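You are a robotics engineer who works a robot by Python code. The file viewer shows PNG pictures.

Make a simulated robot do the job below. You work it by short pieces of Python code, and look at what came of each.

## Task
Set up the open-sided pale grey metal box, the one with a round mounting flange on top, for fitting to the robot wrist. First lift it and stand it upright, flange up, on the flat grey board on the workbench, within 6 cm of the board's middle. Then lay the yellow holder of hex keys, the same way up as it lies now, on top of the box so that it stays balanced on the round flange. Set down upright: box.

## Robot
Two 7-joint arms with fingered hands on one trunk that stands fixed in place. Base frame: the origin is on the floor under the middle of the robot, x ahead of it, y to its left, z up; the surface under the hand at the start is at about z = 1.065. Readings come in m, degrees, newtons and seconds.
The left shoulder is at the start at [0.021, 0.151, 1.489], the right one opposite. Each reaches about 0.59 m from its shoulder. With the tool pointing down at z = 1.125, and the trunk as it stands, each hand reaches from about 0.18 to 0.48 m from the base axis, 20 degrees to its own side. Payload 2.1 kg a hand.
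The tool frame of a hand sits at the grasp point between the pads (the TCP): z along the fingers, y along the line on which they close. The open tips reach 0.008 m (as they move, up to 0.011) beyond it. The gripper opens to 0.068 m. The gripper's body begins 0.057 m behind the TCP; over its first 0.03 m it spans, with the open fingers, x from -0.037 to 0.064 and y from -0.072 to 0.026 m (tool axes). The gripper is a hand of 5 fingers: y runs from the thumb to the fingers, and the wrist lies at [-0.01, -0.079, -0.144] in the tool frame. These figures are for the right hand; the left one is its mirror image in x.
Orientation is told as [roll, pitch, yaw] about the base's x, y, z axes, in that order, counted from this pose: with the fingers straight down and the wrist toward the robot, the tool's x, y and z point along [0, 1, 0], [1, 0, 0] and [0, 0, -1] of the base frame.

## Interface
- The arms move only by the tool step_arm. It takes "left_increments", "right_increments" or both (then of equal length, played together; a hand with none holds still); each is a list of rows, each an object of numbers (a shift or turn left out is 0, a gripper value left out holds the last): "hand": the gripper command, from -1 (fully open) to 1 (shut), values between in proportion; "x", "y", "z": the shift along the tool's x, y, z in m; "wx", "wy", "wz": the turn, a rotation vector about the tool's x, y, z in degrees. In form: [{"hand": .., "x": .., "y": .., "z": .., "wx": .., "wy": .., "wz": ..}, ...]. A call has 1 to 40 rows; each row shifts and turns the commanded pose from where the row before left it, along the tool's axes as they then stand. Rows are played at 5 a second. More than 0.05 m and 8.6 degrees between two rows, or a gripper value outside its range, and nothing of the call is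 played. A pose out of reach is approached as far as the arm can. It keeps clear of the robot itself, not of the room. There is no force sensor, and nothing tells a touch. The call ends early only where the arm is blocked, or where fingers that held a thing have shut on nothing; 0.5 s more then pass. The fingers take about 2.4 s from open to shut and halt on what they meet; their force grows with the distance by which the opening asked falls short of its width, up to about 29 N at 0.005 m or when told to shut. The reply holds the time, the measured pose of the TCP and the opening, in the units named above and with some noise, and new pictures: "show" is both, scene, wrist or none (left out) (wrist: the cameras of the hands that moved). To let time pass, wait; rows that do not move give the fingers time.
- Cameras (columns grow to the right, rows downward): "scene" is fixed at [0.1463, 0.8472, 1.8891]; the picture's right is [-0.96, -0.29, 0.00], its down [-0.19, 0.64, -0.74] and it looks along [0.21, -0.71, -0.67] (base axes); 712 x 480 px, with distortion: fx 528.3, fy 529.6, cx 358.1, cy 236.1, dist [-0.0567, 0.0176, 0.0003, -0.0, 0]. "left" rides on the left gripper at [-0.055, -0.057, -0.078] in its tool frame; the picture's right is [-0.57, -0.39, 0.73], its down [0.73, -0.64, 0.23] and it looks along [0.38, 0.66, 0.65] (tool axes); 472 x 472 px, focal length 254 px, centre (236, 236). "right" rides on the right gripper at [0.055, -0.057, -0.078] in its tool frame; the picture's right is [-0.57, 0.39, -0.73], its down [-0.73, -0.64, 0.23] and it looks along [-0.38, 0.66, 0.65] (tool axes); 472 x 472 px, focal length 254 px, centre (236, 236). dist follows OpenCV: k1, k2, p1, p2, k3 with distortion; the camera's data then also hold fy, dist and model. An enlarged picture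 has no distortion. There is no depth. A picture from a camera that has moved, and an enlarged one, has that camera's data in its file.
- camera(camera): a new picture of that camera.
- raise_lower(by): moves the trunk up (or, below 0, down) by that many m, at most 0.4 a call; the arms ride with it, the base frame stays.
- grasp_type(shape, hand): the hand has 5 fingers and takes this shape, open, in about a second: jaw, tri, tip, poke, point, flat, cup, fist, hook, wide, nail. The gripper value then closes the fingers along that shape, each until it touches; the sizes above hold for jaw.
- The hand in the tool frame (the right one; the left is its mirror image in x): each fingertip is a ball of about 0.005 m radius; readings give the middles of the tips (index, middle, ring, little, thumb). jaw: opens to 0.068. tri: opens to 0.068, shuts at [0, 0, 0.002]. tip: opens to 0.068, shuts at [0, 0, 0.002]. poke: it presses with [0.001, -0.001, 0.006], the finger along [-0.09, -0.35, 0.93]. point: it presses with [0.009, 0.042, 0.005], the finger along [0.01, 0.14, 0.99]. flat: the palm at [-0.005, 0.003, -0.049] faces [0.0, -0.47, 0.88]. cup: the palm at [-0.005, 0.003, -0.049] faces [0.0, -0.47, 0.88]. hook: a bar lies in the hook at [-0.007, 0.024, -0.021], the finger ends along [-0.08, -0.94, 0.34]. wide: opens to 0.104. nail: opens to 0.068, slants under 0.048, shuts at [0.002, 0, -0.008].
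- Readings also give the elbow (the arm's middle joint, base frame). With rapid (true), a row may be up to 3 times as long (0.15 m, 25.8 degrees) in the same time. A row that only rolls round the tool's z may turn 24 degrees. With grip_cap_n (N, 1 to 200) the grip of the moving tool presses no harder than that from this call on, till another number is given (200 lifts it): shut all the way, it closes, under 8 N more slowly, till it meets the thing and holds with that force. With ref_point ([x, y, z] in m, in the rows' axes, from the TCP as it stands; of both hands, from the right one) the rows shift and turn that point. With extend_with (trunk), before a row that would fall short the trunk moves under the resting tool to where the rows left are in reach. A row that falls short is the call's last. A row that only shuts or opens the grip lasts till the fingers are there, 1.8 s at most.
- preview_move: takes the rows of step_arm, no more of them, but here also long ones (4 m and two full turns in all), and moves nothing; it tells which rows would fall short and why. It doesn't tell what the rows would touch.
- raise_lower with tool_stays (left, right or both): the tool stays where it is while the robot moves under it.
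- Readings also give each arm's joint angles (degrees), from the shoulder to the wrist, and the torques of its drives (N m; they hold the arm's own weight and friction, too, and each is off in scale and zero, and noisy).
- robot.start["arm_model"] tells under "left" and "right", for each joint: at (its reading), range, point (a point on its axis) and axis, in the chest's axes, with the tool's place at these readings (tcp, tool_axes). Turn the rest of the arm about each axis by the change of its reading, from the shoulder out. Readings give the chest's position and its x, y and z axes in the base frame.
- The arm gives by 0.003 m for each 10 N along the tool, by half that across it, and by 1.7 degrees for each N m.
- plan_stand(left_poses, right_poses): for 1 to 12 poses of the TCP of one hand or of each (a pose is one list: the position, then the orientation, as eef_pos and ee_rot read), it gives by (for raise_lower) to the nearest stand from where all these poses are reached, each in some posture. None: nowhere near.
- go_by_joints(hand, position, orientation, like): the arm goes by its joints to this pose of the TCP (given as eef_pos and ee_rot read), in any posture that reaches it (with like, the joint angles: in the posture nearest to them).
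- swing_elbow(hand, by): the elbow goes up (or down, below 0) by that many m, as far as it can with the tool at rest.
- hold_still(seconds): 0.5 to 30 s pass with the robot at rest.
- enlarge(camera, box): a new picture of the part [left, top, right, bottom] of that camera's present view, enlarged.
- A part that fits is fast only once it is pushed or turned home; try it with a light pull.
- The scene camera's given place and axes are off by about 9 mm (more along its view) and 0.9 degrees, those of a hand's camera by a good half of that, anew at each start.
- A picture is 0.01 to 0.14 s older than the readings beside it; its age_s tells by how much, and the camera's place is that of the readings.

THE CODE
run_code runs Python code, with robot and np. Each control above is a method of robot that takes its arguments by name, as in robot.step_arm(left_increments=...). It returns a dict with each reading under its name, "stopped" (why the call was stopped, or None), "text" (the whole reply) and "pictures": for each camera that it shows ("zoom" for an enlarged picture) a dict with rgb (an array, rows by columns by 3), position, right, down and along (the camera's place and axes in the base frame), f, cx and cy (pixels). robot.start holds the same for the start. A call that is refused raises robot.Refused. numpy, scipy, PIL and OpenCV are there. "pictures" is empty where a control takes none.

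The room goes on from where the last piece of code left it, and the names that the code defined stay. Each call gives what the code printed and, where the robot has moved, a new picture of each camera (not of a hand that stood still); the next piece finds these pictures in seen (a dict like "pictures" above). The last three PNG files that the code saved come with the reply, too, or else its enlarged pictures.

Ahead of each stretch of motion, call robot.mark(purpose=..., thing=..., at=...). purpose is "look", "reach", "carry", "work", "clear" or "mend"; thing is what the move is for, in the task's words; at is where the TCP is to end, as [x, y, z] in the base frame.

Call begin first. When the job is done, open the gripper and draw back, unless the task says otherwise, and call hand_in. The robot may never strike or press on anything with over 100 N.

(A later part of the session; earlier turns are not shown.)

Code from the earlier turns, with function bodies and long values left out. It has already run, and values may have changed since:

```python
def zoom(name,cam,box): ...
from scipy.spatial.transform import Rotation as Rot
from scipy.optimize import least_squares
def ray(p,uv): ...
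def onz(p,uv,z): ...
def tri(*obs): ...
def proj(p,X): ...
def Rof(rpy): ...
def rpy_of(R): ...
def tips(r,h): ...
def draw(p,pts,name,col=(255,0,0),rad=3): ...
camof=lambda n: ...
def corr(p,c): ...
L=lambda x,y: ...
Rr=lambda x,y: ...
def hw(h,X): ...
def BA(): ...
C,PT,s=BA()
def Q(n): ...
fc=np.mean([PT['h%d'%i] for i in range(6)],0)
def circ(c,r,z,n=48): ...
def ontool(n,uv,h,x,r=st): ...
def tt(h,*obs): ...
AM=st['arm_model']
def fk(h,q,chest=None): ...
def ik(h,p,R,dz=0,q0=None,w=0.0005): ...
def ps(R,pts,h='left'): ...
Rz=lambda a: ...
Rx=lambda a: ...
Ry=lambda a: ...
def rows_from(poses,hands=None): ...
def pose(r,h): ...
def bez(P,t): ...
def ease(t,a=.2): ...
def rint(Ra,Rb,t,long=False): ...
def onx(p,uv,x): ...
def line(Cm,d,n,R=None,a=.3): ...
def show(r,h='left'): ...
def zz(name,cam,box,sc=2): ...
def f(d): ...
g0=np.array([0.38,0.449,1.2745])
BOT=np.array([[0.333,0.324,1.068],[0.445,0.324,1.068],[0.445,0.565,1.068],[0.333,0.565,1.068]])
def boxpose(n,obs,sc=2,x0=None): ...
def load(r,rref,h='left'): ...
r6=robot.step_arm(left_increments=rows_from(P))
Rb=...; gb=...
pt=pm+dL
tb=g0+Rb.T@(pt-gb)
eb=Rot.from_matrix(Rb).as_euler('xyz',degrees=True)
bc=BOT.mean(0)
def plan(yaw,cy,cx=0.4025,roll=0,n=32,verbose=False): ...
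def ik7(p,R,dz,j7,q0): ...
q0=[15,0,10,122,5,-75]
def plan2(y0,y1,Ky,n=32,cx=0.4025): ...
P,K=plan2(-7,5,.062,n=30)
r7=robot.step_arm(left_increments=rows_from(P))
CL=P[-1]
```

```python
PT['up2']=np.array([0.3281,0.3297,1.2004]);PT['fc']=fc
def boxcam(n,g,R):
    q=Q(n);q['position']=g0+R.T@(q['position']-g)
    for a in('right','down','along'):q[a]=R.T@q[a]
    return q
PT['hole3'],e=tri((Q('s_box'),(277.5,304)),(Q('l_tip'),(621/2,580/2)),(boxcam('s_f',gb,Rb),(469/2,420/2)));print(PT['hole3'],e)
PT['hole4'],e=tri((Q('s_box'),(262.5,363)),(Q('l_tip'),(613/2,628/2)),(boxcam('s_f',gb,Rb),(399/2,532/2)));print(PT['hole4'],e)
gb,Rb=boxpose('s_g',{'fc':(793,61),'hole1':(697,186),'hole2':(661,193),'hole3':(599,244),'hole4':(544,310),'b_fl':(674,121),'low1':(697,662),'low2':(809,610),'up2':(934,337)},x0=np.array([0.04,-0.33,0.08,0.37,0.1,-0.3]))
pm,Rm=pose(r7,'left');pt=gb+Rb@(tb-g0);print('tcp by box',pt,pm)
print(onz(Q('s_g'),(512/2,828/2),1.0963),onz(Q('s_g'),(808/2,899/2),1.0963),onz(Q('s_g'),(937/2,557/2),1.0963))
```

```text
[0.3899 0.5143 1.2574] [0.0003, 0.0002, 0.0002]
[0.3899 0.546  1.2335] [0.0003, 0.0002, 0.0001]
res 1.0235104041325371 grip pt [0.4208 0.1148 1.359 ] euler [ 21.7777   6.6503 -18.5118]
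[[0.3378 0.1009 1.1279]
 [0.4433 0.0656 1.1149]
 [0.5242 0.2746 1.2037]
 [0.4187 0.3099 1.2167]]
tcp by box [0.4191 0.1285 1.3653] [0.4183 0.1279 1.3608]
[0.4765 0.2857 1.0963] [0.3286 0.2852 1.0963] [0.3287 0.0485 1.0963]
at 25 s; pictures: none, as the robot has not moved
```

```python
K=gb+Rb@(BOT[1]-g0);K[2]=1.0963;off=CL[0]-pt;R1=Rb.copy();Rf=Rz(-6.5);Rh=CL[1].copy()
def arc(t):
    e=Rot.from_matrix(R1).as_euler('xyz',degrees=True)
    R=Rot.from_euler('xyz',[e[0]*(1-t),e[1]*(1-t),e[2]+12*t],degrees=True).as_matrix()
    return K+R@(tb-BOT[1])+off,Rz(12*t)@Rh
P=line(CL,arc(0)[0]-CL[0],5)+[arc(.65*ease(i/11)) for i in range(1,12)]
print(robot.preview_move(left_increments=rows_from(P+[arc(1)]))['text'][:150])
r8=robot.step_arm(left_increments=rows_from(P));CL=P[-1];show(r8)
zz('s_h','scene',[210,140,450,380])
```

```text
every row is in reach
left fingertips at the last pose, as now bent (base frame): [[0.388, 0.216, 1.298], [0.392, 0.205, 1.292], [0.391, 0.194, 1.288]
stopped None t 28.5
eef_pos [0.4015, 0.1872, 1.3201]
ee_rot [171.4, 85.2, -7.7]
finger_gap 0.0002
fingertips [[-0.0036, 0.0034, 0.0039], [0.007, 0.005, 0.0035], [0.0181, 0.0075, 0.002], [0.0333, 0.0088, -0.0065], [0.0019, -0.0017, -0.0007]]
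joint angles [8.2, -4.0, 8.4, 122.9, 3.6, -72.7, 171.5]
joint torques [6.93, -0.37, -1.25, 6.12, 0.53, 1.96, 0.07]
elbow [0.0775, 0.1385, 1.2792]
chest [0.0093, 0.0025, 1.4892]
at 28 s; pictures: scene, left, s_h.png
```

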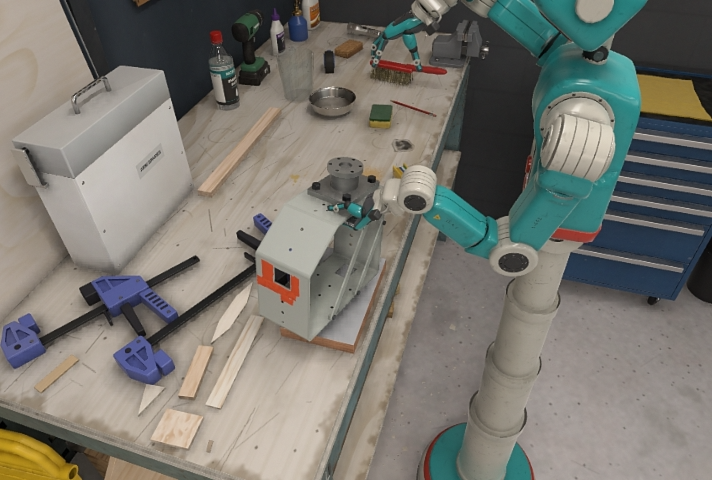

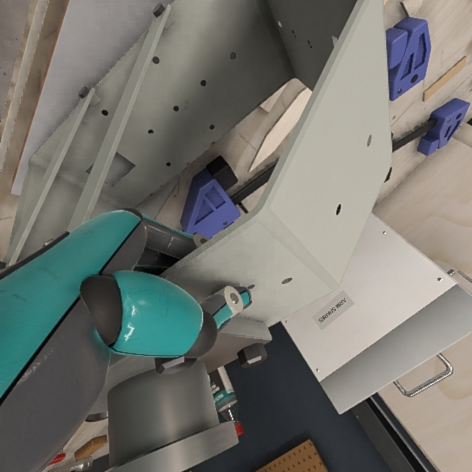

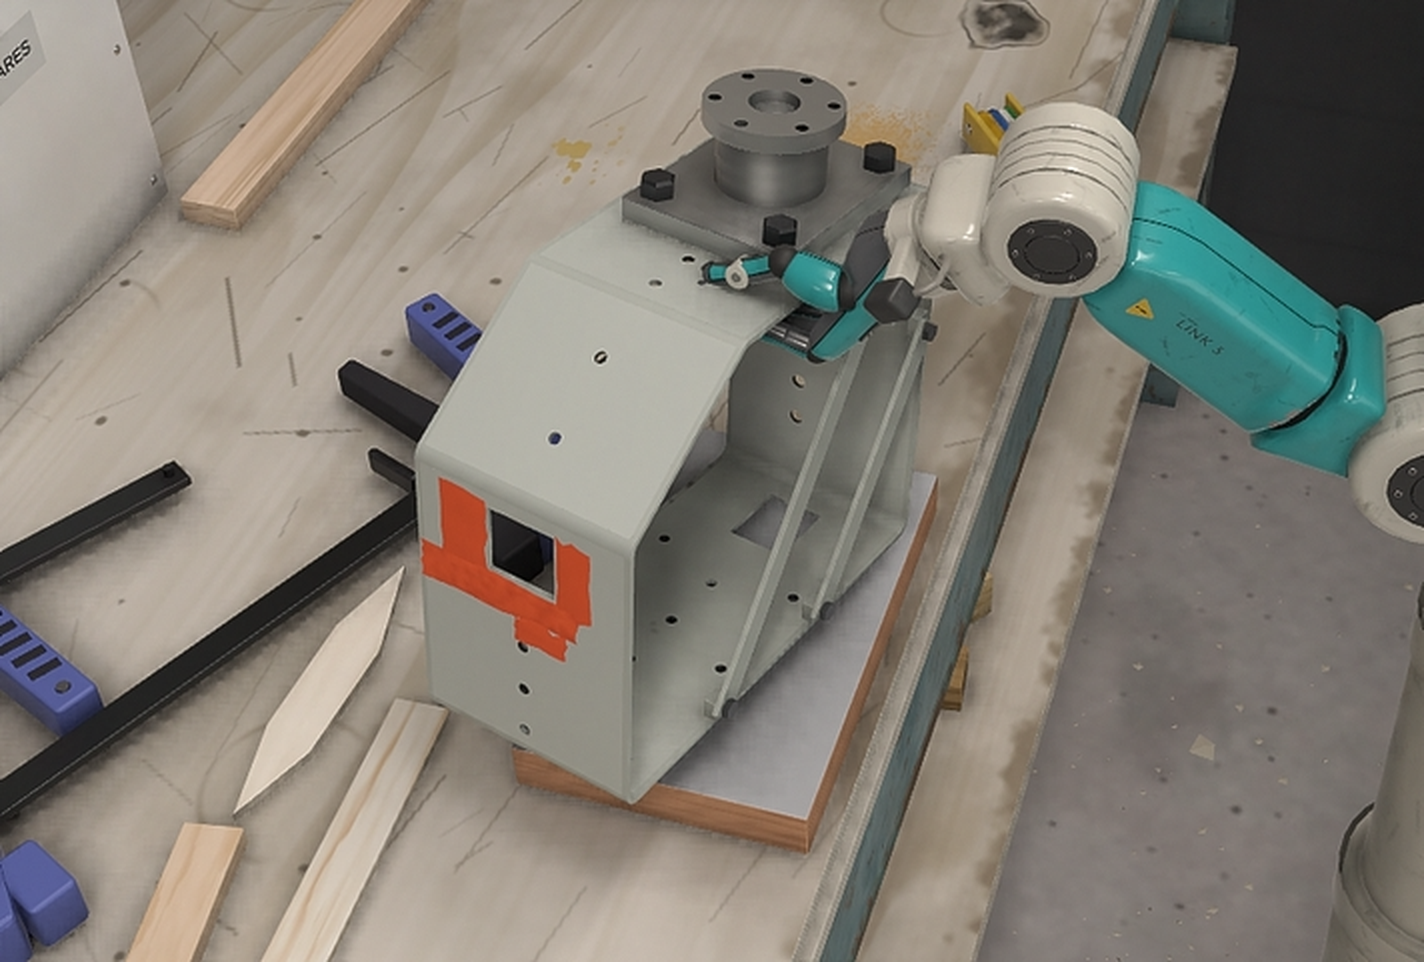

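```python
gb,Rb=boxpose('s_h',{'h0':(741,123),'h1':(802,128),'h2':(834,106),'h3':(807,80),'h4':(748,76),'h5':(714,97),'hole1':(688,259),'hole2':(655,283),'hole3':(600,357),'hole4':(555,438),'b_fl':(657,177),'b_nl':(779,222),'b_nr':(879,150),'low1':(729,708),'low2':(829,610),'up2':(930,332)},x0=np.array([0.02,-0.28,0.05,0.15,0.03,-0.2]))
pt=gb+Rb@(tb-g0);print(pt,K,arc(1)[0]-CL[0])
e=Rot.from_matrix(Rb).as_euler('xyz',degrees=True);K2=gb+Rb@(BOT[1]-g0)
for dy in(0,2,4):print(K2+Rz(e[2]+dy)@(tb-BOT[1])-pt,K2+Rz(e[2]+dy)@(bc-BOT[1]))
```

```text
res 1.0432454255490597 grip pt [0.4063 0.1715 1.3174] euler [  8.4891   0.416  -15.3521]
[[0.3348 0.0945 1.0951]
 [0.4428 0.0649 1.0943]
 [0.5061 0.2947 1.1299]
 [0.3981 0.3243 1.1307]]
[0.4035 0.1862 1.3201] [0.4433 0.0656 1.0963] [-0.0145  0.0262 -0.0193]
[ 0.0069  0.0314 -0.0187] [0.4207 0.1959 1.0943]
[ 0.0016  0.0302 -0.0187] [0.4161 0.1951 1.0943]
[-0.0037  0.0287 -0.0187] [0.4116 0.194  1.0943]
at 28 s; pictures: none, as the robot has not moved
```

```python
robot.mark(purpose='carry',thing='box',at=[0.404,0.218,1.301])
n=9;a=CL[0]
P=[(bez([a,a+[0.001,0.0162,-0.0085],a+[0.002,0.031,-0.0195]],ease(i/n,.4)),Rz(2*ease(i/n,.4))@CL[1]) for i in range(n+1)]
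r9=robot.step_arm(left_increments=rows_from(P));CL=P[-1];show(r9)
zz('s_i','scene',[210,140,450,380])
```

```text
stopped None t 30.6
eef_pos [0.4033, 0.216, 1.302]
ee_rot [170.9, 84.6, -6.3]
finger_gap 0.0003
fingertips [[-0.0036, 0.0034, 0.0039], [0.0072, 0.004, 0.0026], [0.0185, 0.0049, 0.0003], [0.0331, 0.0053, -0.0067], [0.0019, -0.0029, -0.0006]]
joint angles [7.2, -0.2, 12.9, 118.0, 8.7, -67.1, 170.5]
joint torques [3.85, 0.99, -0.29, 2.83, 0.3, 0.48, -0.06]
elbow [0.0712, 0.155, 1.275]
chest [0.007, 0.0018, 1.489]
at 31 s; pictures: scene, left, s_i.png
```

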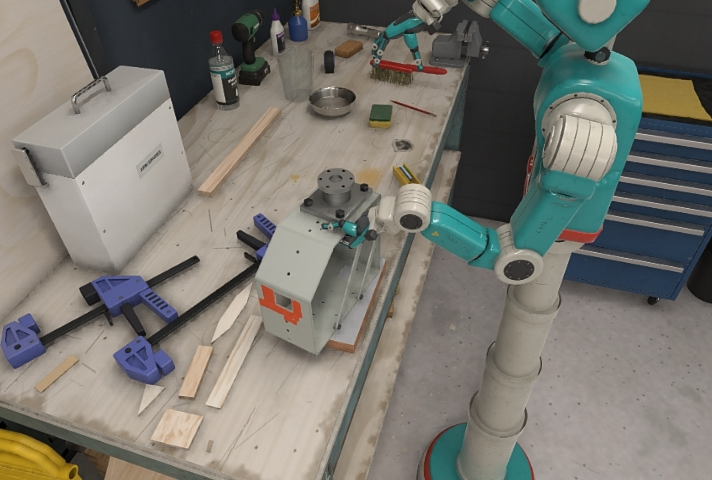

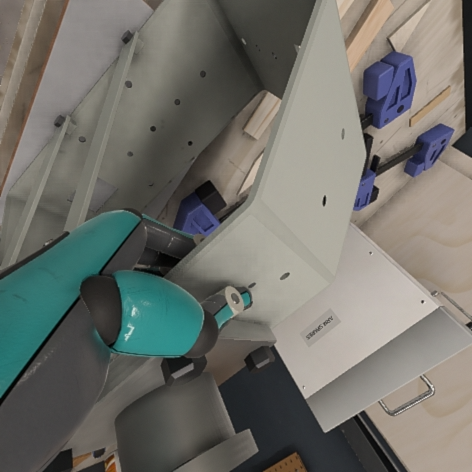

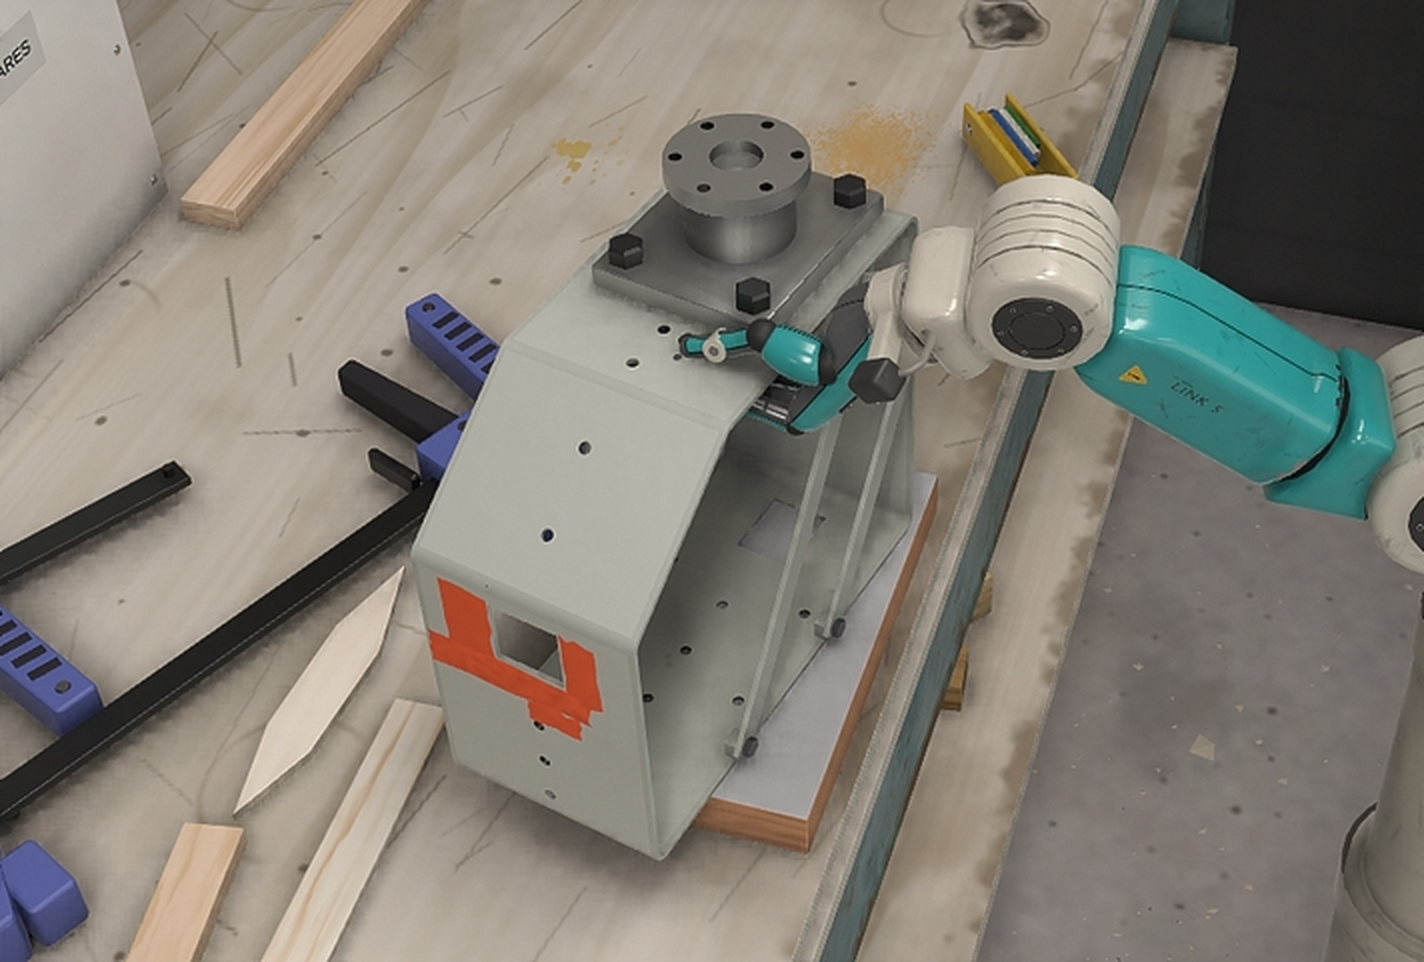

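```python
gb,Rb=boxpose('s_i',{'h0':(703.5,188),'h1':(766,187),'h2':(797,155),'h3':(767.5,125),'h4':(707,126),'h5':(675,157),'hole1':(664,329),'hole2':(632,363),'hole3':(585,448),'hole4':(547,535),'b_fl':(625,242),'b_nl':(754,287),'b_nr':(850,183),'low1':(750,746),'low2':(838,628)},x0=np.array([0.02,-0.25,0.03,0.0,0.0,-0.2]))
ctr=gb+Rb@(bc-g0);FL=gb+Rb@(fc-g0);print('centre',ctr,np.linalg.norm(ctr[:2]-[0.4025,0.167]),'flange',FL)
a=CL[0];n=16
P=[(bez([a,a+[-0.06,0.008,0],a+[-0.12,0.01,0],a+[-0.11,0.16,0.03]],ease(i/n,.35)),CL[1]) for i in range(n+1)]
offb=np.array(r9['left_eef_pos'])+[0.002,-0.001,0]-a
for p,R in P: print(g0+Rb.T@(p+offb-gb))
print(robot.preview_move(left_increments=rows_from(P))['text'][:200])
```

```text
res 0.8574436057366484 grip pt [0.4069 0.2024 1.3027] euler [  0.0648   0.1707 -12.4631]
[[0.3334 0.0909 1.0962]
 [0.4428 0.0667 1.0958]
 [0.4948 0.302  1.0961]
 [0.3855 0.3262 1.0964]]
centre [0.4141 0.1964 1.0961] 0.03164703516450679 flange [0.4027 0.1399 1.3561]
[0.3758 0.461  1.2738]
[0.3742 0.4608 1.2738]
[0.3695 0.4604 1.2738]
[0.3618 0.4597 1.2738]
[0.3511 0.4589 1.2738]
[0.3374 0.4585 1.274 ]
[0.3215 0.4594 1.2745]
[0.3056 0.4628 1.2756]
[0.2906 0.4695 1.2773]
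[0.2767 0.4806 1.2798]
[0.264  0.4968 1.2834]
[0.253  0.5182 1.2879]
[0.245  0.5408 1.2926]
[0.2396 0.5618 1.2969]
[0.2362 0.5787 1.3003]
[0.2343 0.5897 1.3025]
[0.2337 0.5935 1.3032]
every row is in reach
left fingertips at the last pose, as now bent (base frame): [[0.296, 0.38, 1.326], [0.296, 0.369, 1.325], [0.295, 0.357, 1.324], [0.288, 0.343, 1.323], [0.292, 0.374, 1.332]]
at 31 s; pictures: scene
```

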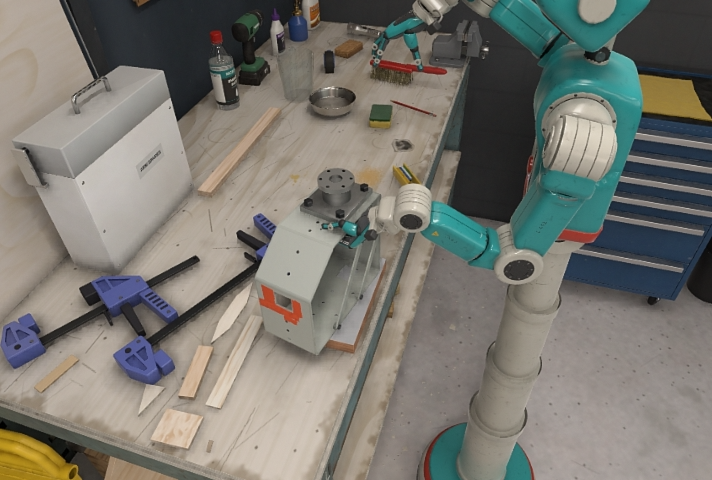

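```python
robot.mark(purpose='clear',thing='box',at=[0.293,0.376,1.332])
rows=[{'hand':0.0}]+rows_from(P,[0.0 if i<6 else -min(1,(i-5)/8) for i in range(n)])
r10=robot.step_arm(left_increments=rows);CL=P[-1];show(r10);show(r10,'right')
zz('s_j','scene',[295,150,375,230]);zz('s_k','scene',[365,140,445,220]);zz('r_k','right',[122,348,202,428])
```

```text
stopped None t 35.9
eef_pos [0.291, 0.3747, 1.33]
ee_rot [-179.4, 84.9, 3.5]
finger_gap 0.0642
fingertips [[-0.0035, 0.0372, 0.0037], [0.0067, 0.0381, 0.0029], [0.019, 0.0388, 0.0004], [0.0289, 0.0368, -0.0119], [-0.0002, -0.0387, 0.0007]]
joint angles [-9.1, 20.7, 51.9, 119.9, 54.0, -76.1, 153.6]
joint torques [1.51, 4.06, 0.49, 2.13, 0.11, 0.29, 0.0]
elbow [0.0058, 0.249, 1.2884]
chest [0.0042, 0.003, 1.4881]
stopped None t 35.9
eef_pos [0.3287, 0.0114, 1.5161]
ee_rot [-0.1, 0.0, -0.2]
finger_gap 0.0677
fingertips [[0.0033, 0.0381, 0.0025], [-0.0067, 0.039, 0.0031], [-0.0179, 0.0395, 0.0], [-0.0278, 0.0374, -0.0113], [-0.0004, -0.0394, 0.0014]]
joint angles [118.4, 16.7, -78.7, 95.3, -97.7, 99.5, -102.8]
joint torques [4.79, 0.8, 1.82, -0.54, -0.16, -0.01, 0.0]
elbow [0.2108, -0.1896, 1.5953]
chest [0.0042, 0.003, 1.4881]
at 36 s; pictures: scene, left, s_j.png, s_k.png, r_k.png
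```

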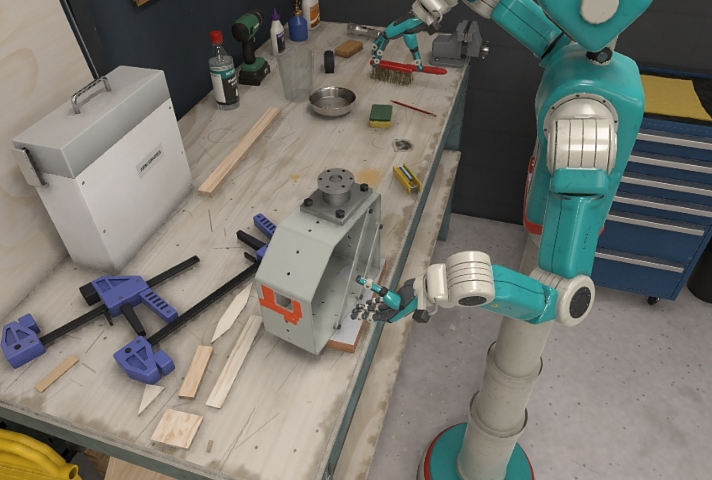

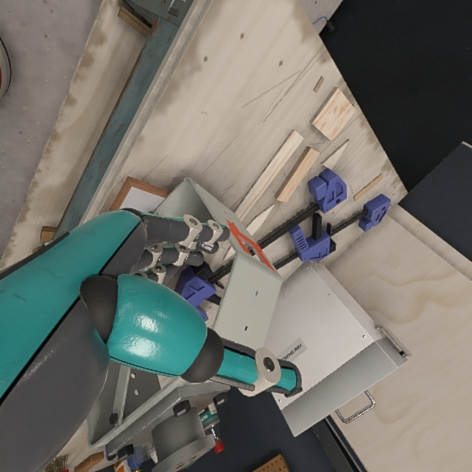

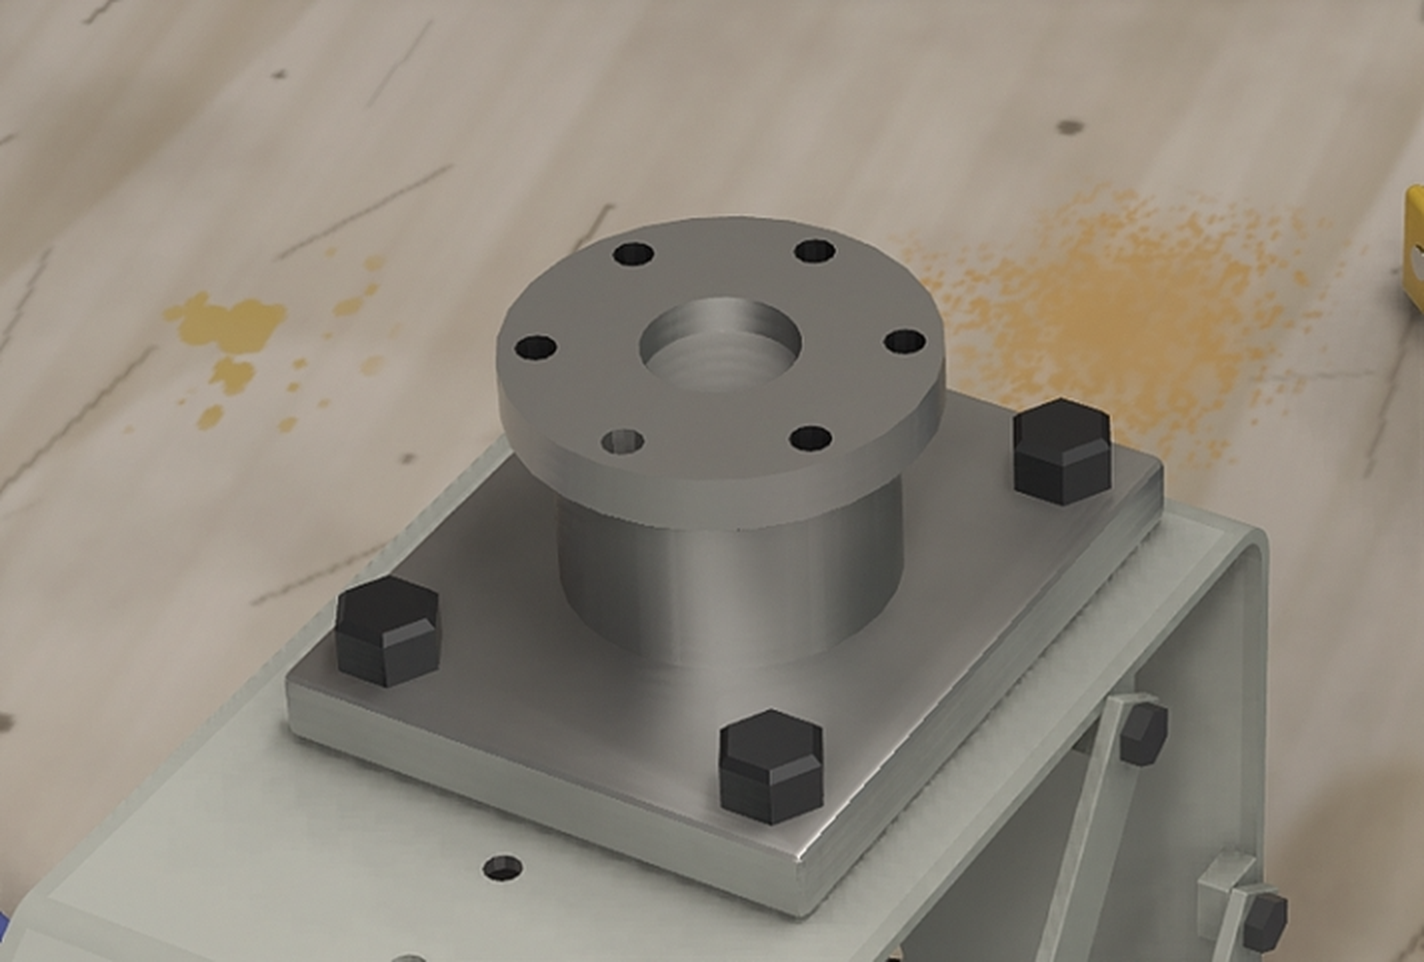

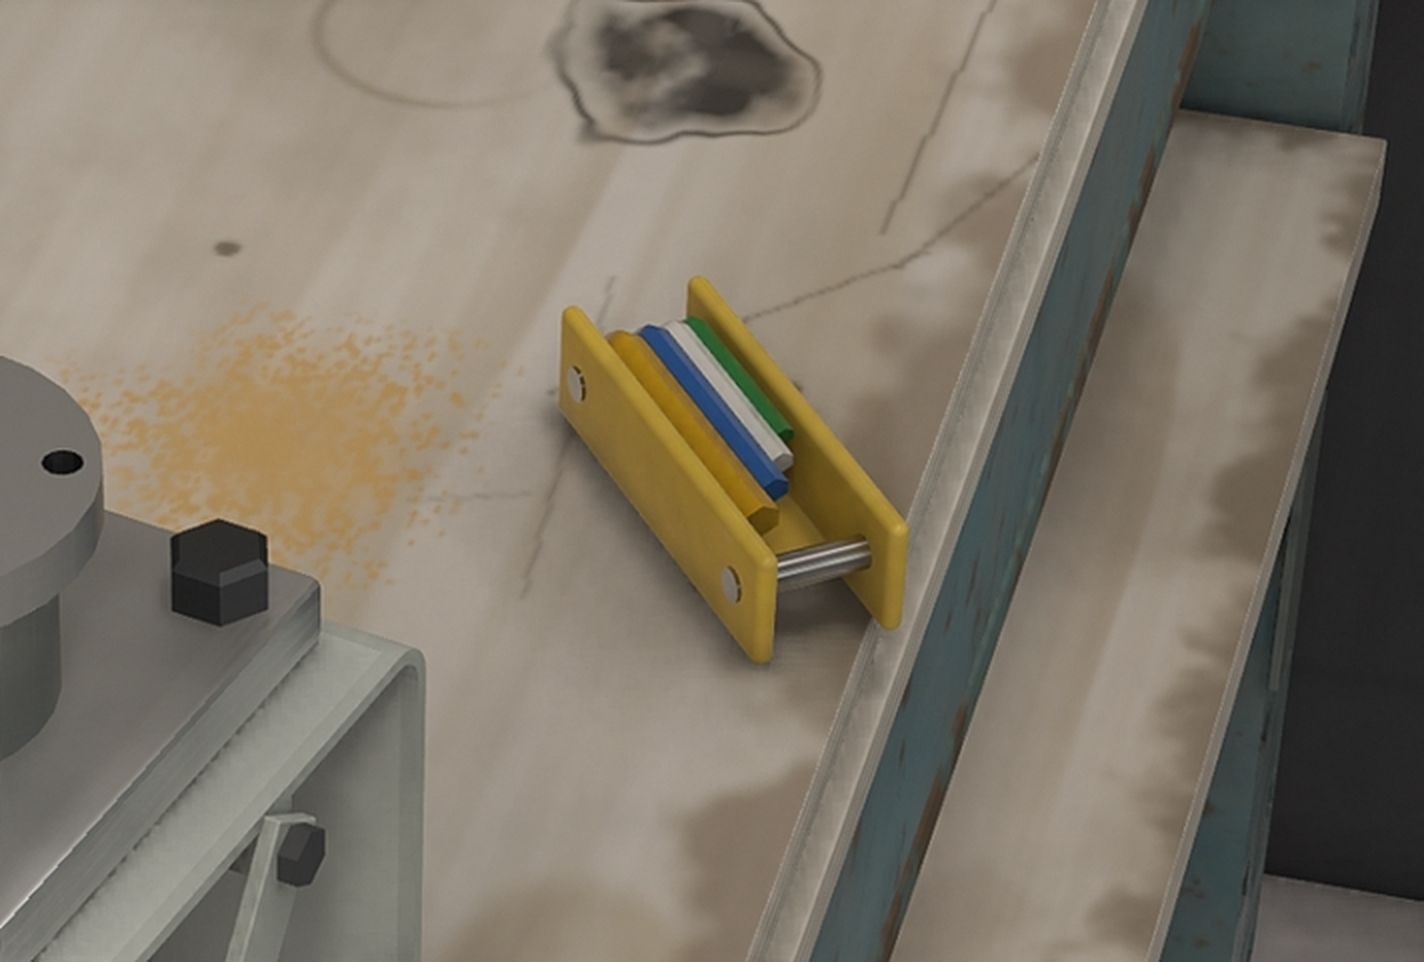

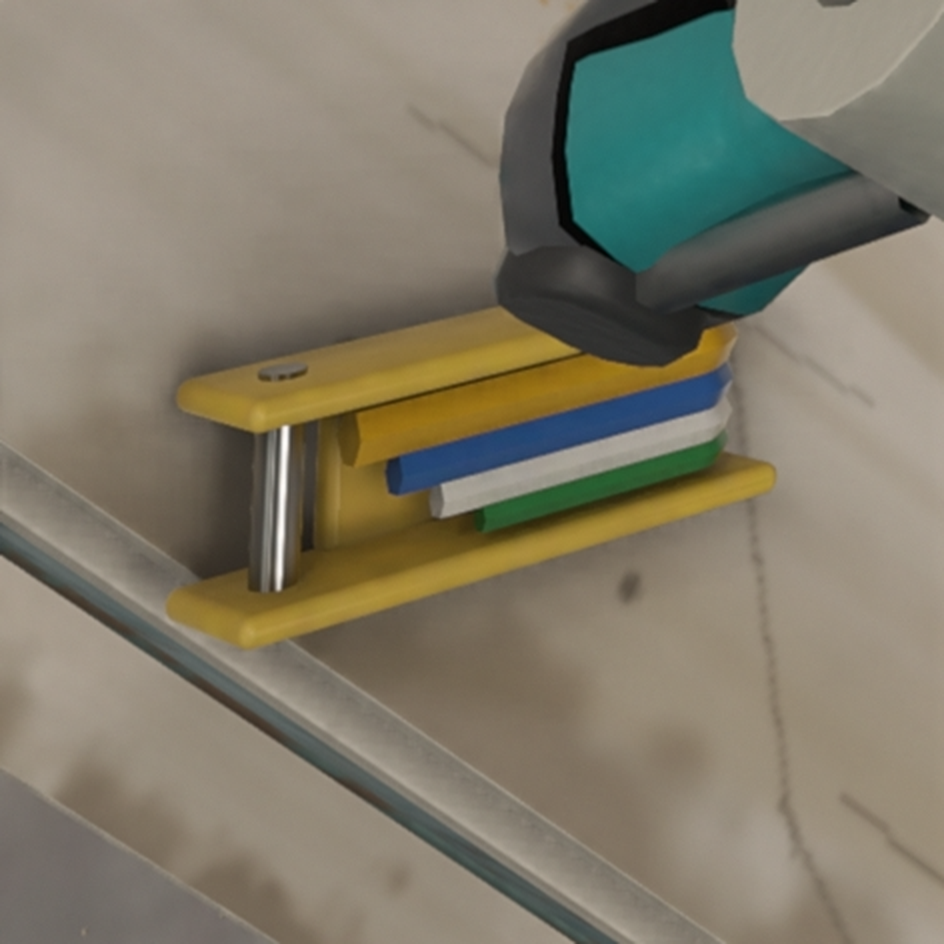

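```python
FL=np.mean([onz(Q('s_j'),np.array(uv)/2,1.3562) for uv in [(622,441),(811,438),(905,341),(814,251),(633,254),(536,347)]],0);print('flange',FL)
H=np.array([onz(Q('s_k'),np.array(uv)/2,1.099) for uv in [(571,311),(698,281),(899,525),(767,561)]]);print(H)
hc=H.mean(0);ax=(H[0]+H[1]-H[2]-H[3])/2;print(hc,np.linalg.norm(ax),np.degrees(np.arctan2(ax[1],ax[0])));ax/=np.linalg.norm(ax)
print('table',tri((Q('s_k'),(797/2,387/2)),(Q('r_k'),(629/2,587/2))))
yawH=np.degrees(np.arctan2(ax[1],ax[0]))+90
RG=Rof([0,0,yawH]);print(yawH,RG)
pr,Rr0=pose(r10,'right')
G=np.array([hc[0],hc[1],1.087])
def rplan(yawP):
    n=16
    A=[(bez([pr,[0.33,-0.2,1.45],G+[0,0,0.2],G+[0,0,0.05]],ease(i/n,.3)),rint(Rr0,RG,ease(i/n,.3))) for i in range(n+1)]
    RP=Rof([0,0,yawP]);T=FL+[0,0,0.018];m=16
    B=[(bez([G,G+[0,0,0.42],[0.38,-0.05,1.44],T+[0,0,0.03]],ease(i/m,.3)),rint(RG,RP,ease(i/m))) for i in range(m+1)]
    E=[(T,RP),(T+[0,0,0.05],RP),(T+[-0.08,-0.2,0.07],RP)]
    print(yawP,robot.preview_move(right_increments=rows_from(A+B+E))['text'].split('\n')[0])
    return A
for y in(yawH,20,55):A=rplan(y)
```

```text
flange [0.4027 0.1398 1.3562]
[[ 0.3995 -0.2998  1.099 ]
 [ 0.3752 -0.3191  1.099 ]
 [ 0.3132 -0.2408  1.099 ]
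 [ 0.3372 -0.2205  1.099 ]]
[ 0.3563 -0.2701  1.099 ] 0.10037571401738789 -51.74204250374743
table (array([ 0.3531, -0.3229,  1.0724]), [0.0013, 0.0013])
38.25795749625257 [[-0.6192  0.7852  0.    ]
 [ 0.7852  0.6192  0.    ]
 [ 0.      0.     -1.    ]]
38.25795749625257 right hand would fall short: row 10, 11, 12, 13, 14, 15, 16, 17, 18, 19, 20, 21, 22, 23, 24 (row 10: joint 7 at its end (1 is at the shoulder); short by 0.018 m and 2.0 degrees; another posture of the arm reaches the last pose; with extend_with the robot looks for a place from which the rows are in reach)
20 right hand would fall short: row 10, 11, 12, 13, 14, 15, 16, 17, 18, 19, 20, 21, 22, 23 (row 10: joint 7 at its end (1 is at the shoulder); short by 0.018 m and 2.0 degrees; another posture of the arm reaches the last pose; with extend_with the robot looks for a place from which the rows are in reach)
55 right hand would fall short: row 10, 11, 12, 13, 14, 15, 16, 17, 18, 19, 20, 21, 22, 23, 24, 25, 26, 31, 32, 33, 34, 35 (row 10: joint 7 at its end (1 is at the shoulder); short by 0.018 m and 2.0 degrees; another posture of the arm reaches the last pose; with extend_with the robot looks for a place from which the rows are in reach)
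at 36 s; pictures: scene
```

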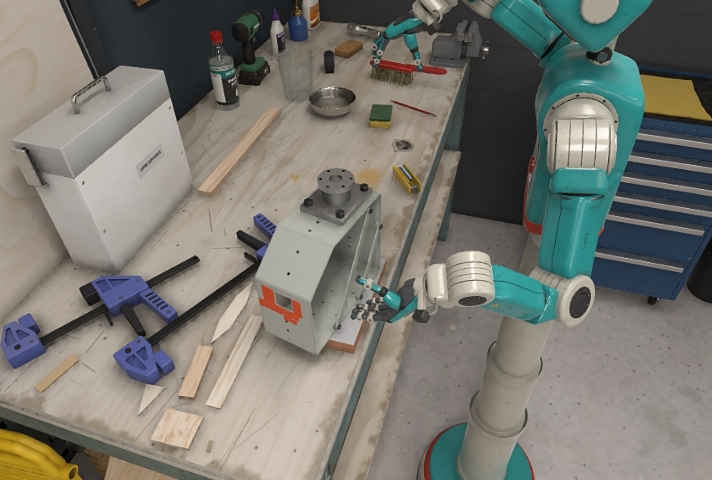

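```python
qs=np.array(r10['right_joint angles'])
q=qs
for i,(p,R) in enumerate(A+[(G,RG)]):
    q,e,J=ik('right',p,R,0,q);print(i,p,q.round(0),round(e,2),J[3])
rng=np.random.default_rng(0);lo,hi=np.array(AM['right']['range']).T
for dz in(0,-.04):
  print('dz',dz)
  for q0 in [qs,[20,40,-40,50,-90,40,-100],[20,40,-40,50,0,-30,0],[20,20,0,50,0,-30,0],[20,60,-70,50,90,-30,0],[20,20,0,50,-140,30,-120],[40,40,-60,50,-160,30,-160]]:
    q,e,J=ik('right',G,RG,dz,q0);print(q.round(0),round(e,2),J[3],J[5])
print(ps(RG,[G],'right'),ps(RG,[G,G+[0,0,.05],FL+[0,0,.018],FL+[0,0,.06]],'right'))
```

```text
0 [0.3287 0.0114 1.5161] [ 118.   16.  -79.   94.  -98.   99. -103.] 0.0 [ 0.2097 -0.1864  1.595 ]
1 [0.3287 0.0055 1.5142] [ 118.   17.  -79.   95.  -98.   99. -104.] 0.0 [ 0.2095 -0.1927  1.5932]
2 [ 0.3289 -0.0116  1.5083] [ 117.   22.  -79.  100.  -98.   98. -105.] 0.0 [ 0.2079 -0.2109  1.5872]
3 [ 0.3295 -0.0388  1.4975] [ 114.   30.  -79.  106.  -99.   96. -108.] 0.0 [ 0.2025 -0.2388  1.576 ]
4 [ 0.3308 -0.0738  1.4805] [ 111.   40.  -79.  113. -100.   92. -114.] 0.0 [ 0.19   -0.2729  1.5588]
5 [ 0.333  -0.1139  1.4558] [ 107.   52.  -79.  118. -101.   86. -122.] 0.0 [ 0.168  -0.3075  1.5368]
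6 [ 0.336 -0.151  1.426] [ 101.   62.  -81.  120. -103.   78. -133.] 0.0 [ 0.1417 -0.3331  1.5164]
7 [ 0.3394 -0.1825  1.3932] [  96.   70.  -84.  119. -104.   69. -144.] 0.0 [ 0.1183 -0.3483  1.501 ]
8 [ 0.343  -0.2086  1.358 ] [  90.   75.  -87.  116. -104.   59. -154.] 0.0 [ 0.1022 -0.3559  1.4901]
9 [ 0.3465 -0.2297  1.3208] [  85.   77.  -90.  110. -102.   49. -166.] 0.0 [ 0.0953 -0.3584  1.4814]
10 [ 0.3498 -0.246   1.282 ] [ 122.   68. -147.  104.  -91.   24. -172.] 0.47 [ 0.1126 -0.3488  1.5204]
11 [ 0.3527 -0.2578  1.2422] [ 112.   65. -147.   99.  -95.   15. -172.] 1.79 [ 0.1266 -0.3434  1.5072]
12 [ 0.3547 -0.2652  1.2045] [ 102.   61. -147.   93.  -97.    6. -172.] 2.74 [ 0.1419 -0.3351  1.4917]
13 [ 0.3557 -0.2685  1.1749] [  91.   53. -147.   73. -164.  -16. -104.] 0.59 [ 0.1634 -0.3177  1.4683]
14 [ 0.3562 -0.2698  1.1538] [  84.   50. -144.   67. -163.  -20. -105.] 0.0 [ 0.1685 -0.3105  1.453 ]
15 [ 0.3563 -0.27    1.1412] [  80.   49. -141.   61. -162.  -22. -107.] 0.0 [ 0.1704 -0.3053  1.4402]
16 [ 0.3563 -0.2701  1.137 ] [  78.   48. -140.   60. -162.  -23. -108.] 0.0 [ 0.171  -0.3033  1.4359]
17 [ 0.3563 -0.2701  1.087 ] [  59.   36. -134.   31. -156.  -34. -110.] 0.0 [ 0.1714 -0.2649  1.3753]
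dz 0
[  59.   35. -138.   31. -151.  -35. -112.] 0.0 [ 0.1729 -0.2637  1.3761] [ 0.3002 -0.3269  1.2309]
[  57.   37. -127.   31. -164.  -34. -108.] 0.0 [ 0.1692 -0.2665  1.374 ] [ 0.3002 -0.3269  1.2309]
[ 35.  35. -40.  31. 102. -44. -81.] 0.0 [ 0.1447 -0.2631  1.3451] [ 0.3002 -0.3269  1.2309]
[ 32.  23.  10.  31.  56. -57. -85.] 0.0 [ 0.1457 -0.2413  1.3313] [ 0.3002 -0.3269  1.2309]
[ 37.  36. -47.  31. 108. -43. -82.] 0.0 [ 0.1458 -0.2651  1.3476] [ 0.3002 -0.3269  1.2309]
[  57.   37. -127.   31. -164.  -34. -108.] 0.0 [ 0.1692 -0.2665  1.374 ] [ 0.3002 -0.3269  1.2309]
[  57.   37. -127.   31. -164.  -34. -108.] 0.0 [ 0.1692 -0.2665  1.374 ] [ 0.3002 -0.3269  1.2309]
dz -0.04
[  77.   44. -145.   56. -151.  -25. -115.] 0.0 [ 0.1771 -0.2944  1.3892] [ 0.3002 -0.3269  1.2309]
[  74.   47. -137.   56. -164.  -24. -107.] 0.0 [ 0.1703 -0.2996  1.3847] [ 0.3002 -0.3269  1.2309]
[ 31.  47. -44.  56.  96. -43. -60.] 0.0 [ 0.1194 -0.3     1.3195] [ 0.3002 -0.3269  1.2309]
[ 22.  26.   7.  56.  55. -66. -68.] 0.0 [ 0.1177 -0.2508  1.2778] [ 0.3002 -0.3269  1.2309]
[ 35.  49. -53.  56. 102. -40. -61.] 0.0 [ 0.1225 -0.3039  1.3268] [ 0.3002 -0.3269  1.2309]
[  74.   47. -137.   56. -164.  -24. -107.] 0.0 [ 0.1703 -0.2996  1.3847] [ 0.3002 -0.3269  1.2309]
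[  74.   47. -137.   56. -164.  -24. -107.] 0.0 [ 0.1703 -0.2996  1.3847] [ 0.3002 -0.3269  1.2309]
by: -0.2 by: None
at 36 s; pictures: scene
```

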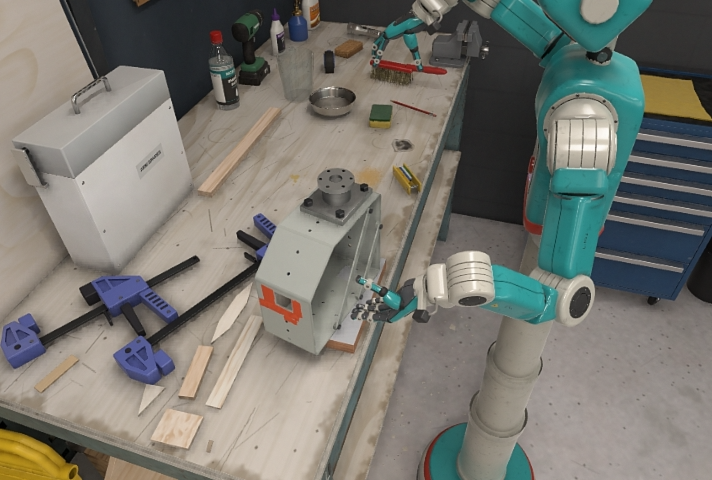

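```python
PG=G+[0,0,0.07]
for q0 in ([45,55,-60,65,100,-45,-50],[30,40,-20,65,70,-55,-55],[75,47,-140,60,-155,-24,-107]):
    q1,e,J=ik('right',PG,RG,0,q0);print('target',q1.round(0),e)
    for t in np.linspace(0,1,9):
        p,R,J=fk('right',qs+(q1-qs)*t);print('  ',round(t,2),p,rpy_of(R).round(0))
q1,e,J=ik('right',PG,RG,0,[30,40,-20,65,70,-55,-55]);q=q1
T=FL+[0,0,0.018];m=8
for i in range(m+1):
    p=bez([G,G+[0,0,0.42],[0.38,-0.05,1.44],T],ease(i/m,.3));q,e,J=ik('right',p,RG,0,q);print(p,q.round(0),round(e,2))
# cartesian variants
for yv,pv in [(0,-20),(-20,-20),(0,-35),(-15,-10),(20,-35)]:
    n=24;Rv=Rof([0,pv,yv])
    A2=[(bez([pr,[0.33,-0.2,1.45],G+[0,0,0.15],G+[0,0,0.04]],i/n),rint(Rr0,Rv,i/16) if i<=16 else rint(Rv,RG,(i-16)/8)) for i in range(n+1)]+[(G,RG)]
    print(yv,pv,robot.preview_move(right_increments=rows_from(A2))['text'].split('\n')[0][:170])
```

```text
target [ 39.  57. -59.  66. 102. -38. -52.] 1.1852044523325305e-05
   0.0 [0.3255 0.0078 1.5163] [-0. -0. -0.]
   0.12 [0.2918 0.0487 1.4924] [31. 29.  9.]
   0.25 [0.2868 0.0718 1.5261] [80. 50. 32.]
   0.38 [0.3414 0.0528 1.5697] [148.  51.  71.]
   0.5 [ 0.4349 -0.0144  1.5635] [-159.   33.   90.]
   0.62 [ 0.51   -0.1105  1.4818] [-118.   12.   87.]
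   0.75 [ 0.5182 -0.2008  1.3513] [-79.  -2.  74.]
   0.88 [ 0.4546 -0.256   1.2278] [-38.  -5.  55.]
   1.0 [ 0.3563 -0.2701  1.157 ] [ 0.  0. 38.]
target [ 22.  43. -18.  66.  75. -57. -53.] 1.411837528680369e-05
   0.0 [0.3255 0.0078 1.5163] [-0. -0. -0.]
   0.12 [0.2913 0.066  1.5089] [36. 24. 13.]
   0.25 [0.2886 0.0886 1.5628] [86. 38. 36.]
   0.38 [0.3487 0.0524 1.6202] [144.  36.  62.]
   0.5 [ 0.4471 -0.0365  1.6138] [-167.   22.   75.]
   0.62 [ 0.5232 -0.1448  1.5194] [-123.    7.   73.]
   0.75 [ 0.5284 -0.2312  1.3715] [-81.  -3.  62.]
   0.88 [ 0.4604 -0.2713  1.2343] [-39.  -5.  48.]
   1.0 [ 0.3563 -0.2701  1.157 ] [ 0.  0. 38.]
target [  86.   50. -147.   66. -161.  -21. -108.] 2.9487656762553352e-05
   0.0 [0.3255 0.0078 1.5163] [-0. -0. -0.]
   0.12 [ 0.3839 -0.0038  1.4871] [ 6. -4. -3.]
   0.25 [ 0.4347 -0.0293  1.4528] [  9. -10.  -4.]
   0.38 [ 0.4722 -0.0647  1.4128] [  9. -15.  -3.]
   0.5 [ 0.4924 -0.105   1.3669] [  6. -18.   1.]
   0.62 [ 0.4926 -0.1468  1.3154] [  2. -19.   9.]
   0.75 [ 0.4707 -0.1881  1.2601] [ -2. -16.  18.]
   0.88 [ 0.4254 -0.229   1.2049] [-4. -9. 28.]
   1.0 [ 0.3563 -0.2701  1.157 ] [ 0. -0. 38.]
[ 0.3563 -0.2701  1.087 ] [ 32.  30. -16.  31.  79. -51. -81.] 0.0
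[ 0.3564 -0.2692  1.1319] [ 23.  38. -16.  58.  74. -55. -60.] 0.0
[ 0.3578 -0.2563  1.2438] [ 23.  50. -13.  87.  72. -69. -34.] 0.0
[ 0.3628 -0.2102  1.3573] [ 43.  50. -17. 100.  72. -89. -13.] 0.0
[ 0.371  -0.1363  1.4128] [ 61.  37. -26. 102.  66. -99.   3.] 0.0
[ 0.3813 -0.0443  1.4218] [ 71.  23. -41.  96.  60. -96.  15.] 0.0
[0.3926 0.0539 1.402 ] [ 77.   6. -55.  80.  54. -86.  23.] 0.0
[0.4002 0.1185 1.3815] [ 83.  -8. -65.  60.  54. -74.  24.] 0.0
[0.4027 0.1398 1.3742] [ 85. -14. -69.  49.  57. -69.  23.] 0.0
0 -20 right hand would fall short: row 21 (row 21: joint 7 at its end (1 is at the shoulder); short by 0.005 m and 2.0 degrees; another posture of the arm reaches the last pose
-20 -20 right hand would fall short: row 15, 16, 23 (row 15: joint 5 at its end (1 is at the shoulder); short by 0.012 m and 1.0 degrees; another posture of the arm reaches the l
0 -35 right hand would fall short: row 12, 21 (row 12: joint 5 at its end (1 is at the shoulder); short by 0.008 m and 1.0 degrees; another posture of the arm reaches the last 
-15 -10 every row is in reach
20 -35 right hand would fall short: row 13 (row 13: joint 5 at its end (1 is at the shoulder); short by 0.009 m and 1.0 degrees; another posture of the arm reaches the last pose
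at 36 s; pictures: scene
```

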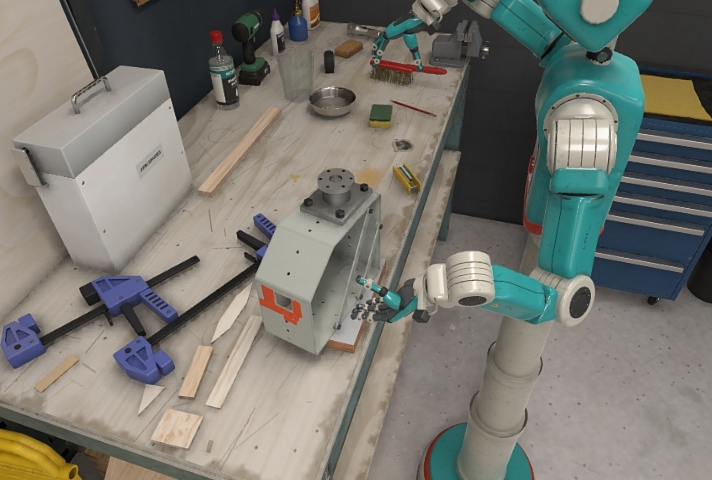

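```python
PG=G+[0,0,0.05]
def appr(yv,pv,rv=0,n=22):
    out=[]
    for i in range(n+1):
        t=ease(i/n,.2)
        e=bez([rpy_of(Rr0),[rv/2,pv/2,yv/2],[rv,pv,yv],[rv,pv,yv],[0,0,yawH]],t)
        out.append((bez([pr,[0.34,-0.2,1.42],G+[0,0,0.12],PG],t),Rof(e)))
    return out
def carry(m=14,yawP=yawH,G_=None,R_=None,T_=None):
    G_=G if G_ is None else G_;R_=RG if R_ is None else R_;T_=T+[0,0,0.025] if T_ is None else T_
    return [(bez([G_,G_+[0,0,0.42],[0.38,-0.05,1.44],T_],ease(i/m,.3)),rint(R_,Rof([0,0,yawP]),ease(i/m))) for i in range(m+1)]
for yv,pv,rv in [(0,0,0),(-15,0,0),(-30,0,0),(-15,-10,0),(-25,-12,0),(-35,-12,0),(-25,-20,0),(-15,-10,-10),(-15,-10,10),(0,-10,-15),(0,0,-20)]:
    A2=appr(yv,pv,rv);rw=rows_from(A2)
    print(yv,pv,rv,round(max(np.linalg.norm([r['wx'],r['wy'],r['wz']]) for r in rw),1),robot.preview_move(right_increments=rows_from(A2+carry()+[(T,RG),(T+[0,0,.05],RG)]))['text'].split('\n')[0][:170])
```

```text
0 0 0 5.6 right hand would fall short: row 18, 19, 20, 21, 22, 23, 24, 25, 26, 27, 28, 29, 30 (row 18: joint 7 at its end (1 is at the shoulder); short by 0.016 m and 5.0 degrees; 
-15 0 0 7.7 right hand would fall short: row 26, 27, 28, 29, 30, 31, 32, 33, 34, 35, 36, 37, 38 (row 26: joint 3, 5 at its end (1 is at the shoulder); short by 0.044 m and 0.0 degree
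-30 0 0 9.8 right hand would fall short: row 26, 27, 28, 29, 30, 31, 32, 33, 34, 35, 36, 37, 38 (row 26: joint 3, 5 at its end (1 is at the shoulder); short by 0.043 m and 0.0 degree
-15 -10 0 7.8 right hand would fall short: row 26, 27, 28, 29, 30, 31, 32, 33, 34, 35, 36, 37, 38 (row 26: joint 3, 5 at its end (1 is at the shoulder); short by 0.044 m and 0.0 degree
-25 -12 0 9.3 right hand would fall short: row 26, 27, 28, 29, 30, 31, 32, 33, 34, 35, 36, 37, 38 (row 26: joint 3, 5 at its end (1 is at the shoulder); short by 0.043 m and 0.0 degree
-35 -12 0 10.7 right hand would fall short: row 26, 27, 28, 29, 30, 31, 32, 33, 34, 35, 36, 37, 38 (row 26: joint 3, 5 at its end (1 is at the shoulder); short by 0.043 m and 0.0 degree
-25 -20 0 9.6 right hand would fall short: row 13, 14, 15, 26, 27, 28, 29, 30, 31, 32, 33, 34, 35, 36, 37, 38 (row 13: joint 5 at its end (1 is at the shoulder); short by 0.008 m and 1
-15 -10 -10 8.1 right hand would fall short: row 26, 27, 28, 29, 30, 31, 32, 33, 34, 35, 36, 37, 38 (row 26: joint 3, 5 at its end (1 is at the shoulder); short by 0.044 m and 0.0 degree
-15 -10 10 7.9 right hand would fall short: row 26, 27, 28, 29, 30, 31, 32, 33, 34, 35, 36, 37, 38 (row 26: joint 3, 5 at its end (1 is at the shoulder); short by 0.044 m and 0.0 degree
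0 -10 -15 6.3 right hand would fall short: row 26, 27, 28, 29, 30, 31, 32, 33, 34, 35, 36, 37, 38 (row 26: joint 3, 5 at its end (1 is at the shoulder); short by 0.044 m and 0.0 degree
0 0 -20 6.3 right hand would fall short: row 26, 27, 28, 29, 30, 31, 32, 33, 34, 35, 36, 37, 38 (row 26: joint 3, 5 at its end (1 is at the shoulder); short by 0.044 m and 0.0 degree
at 36 s; pictures: scene
```

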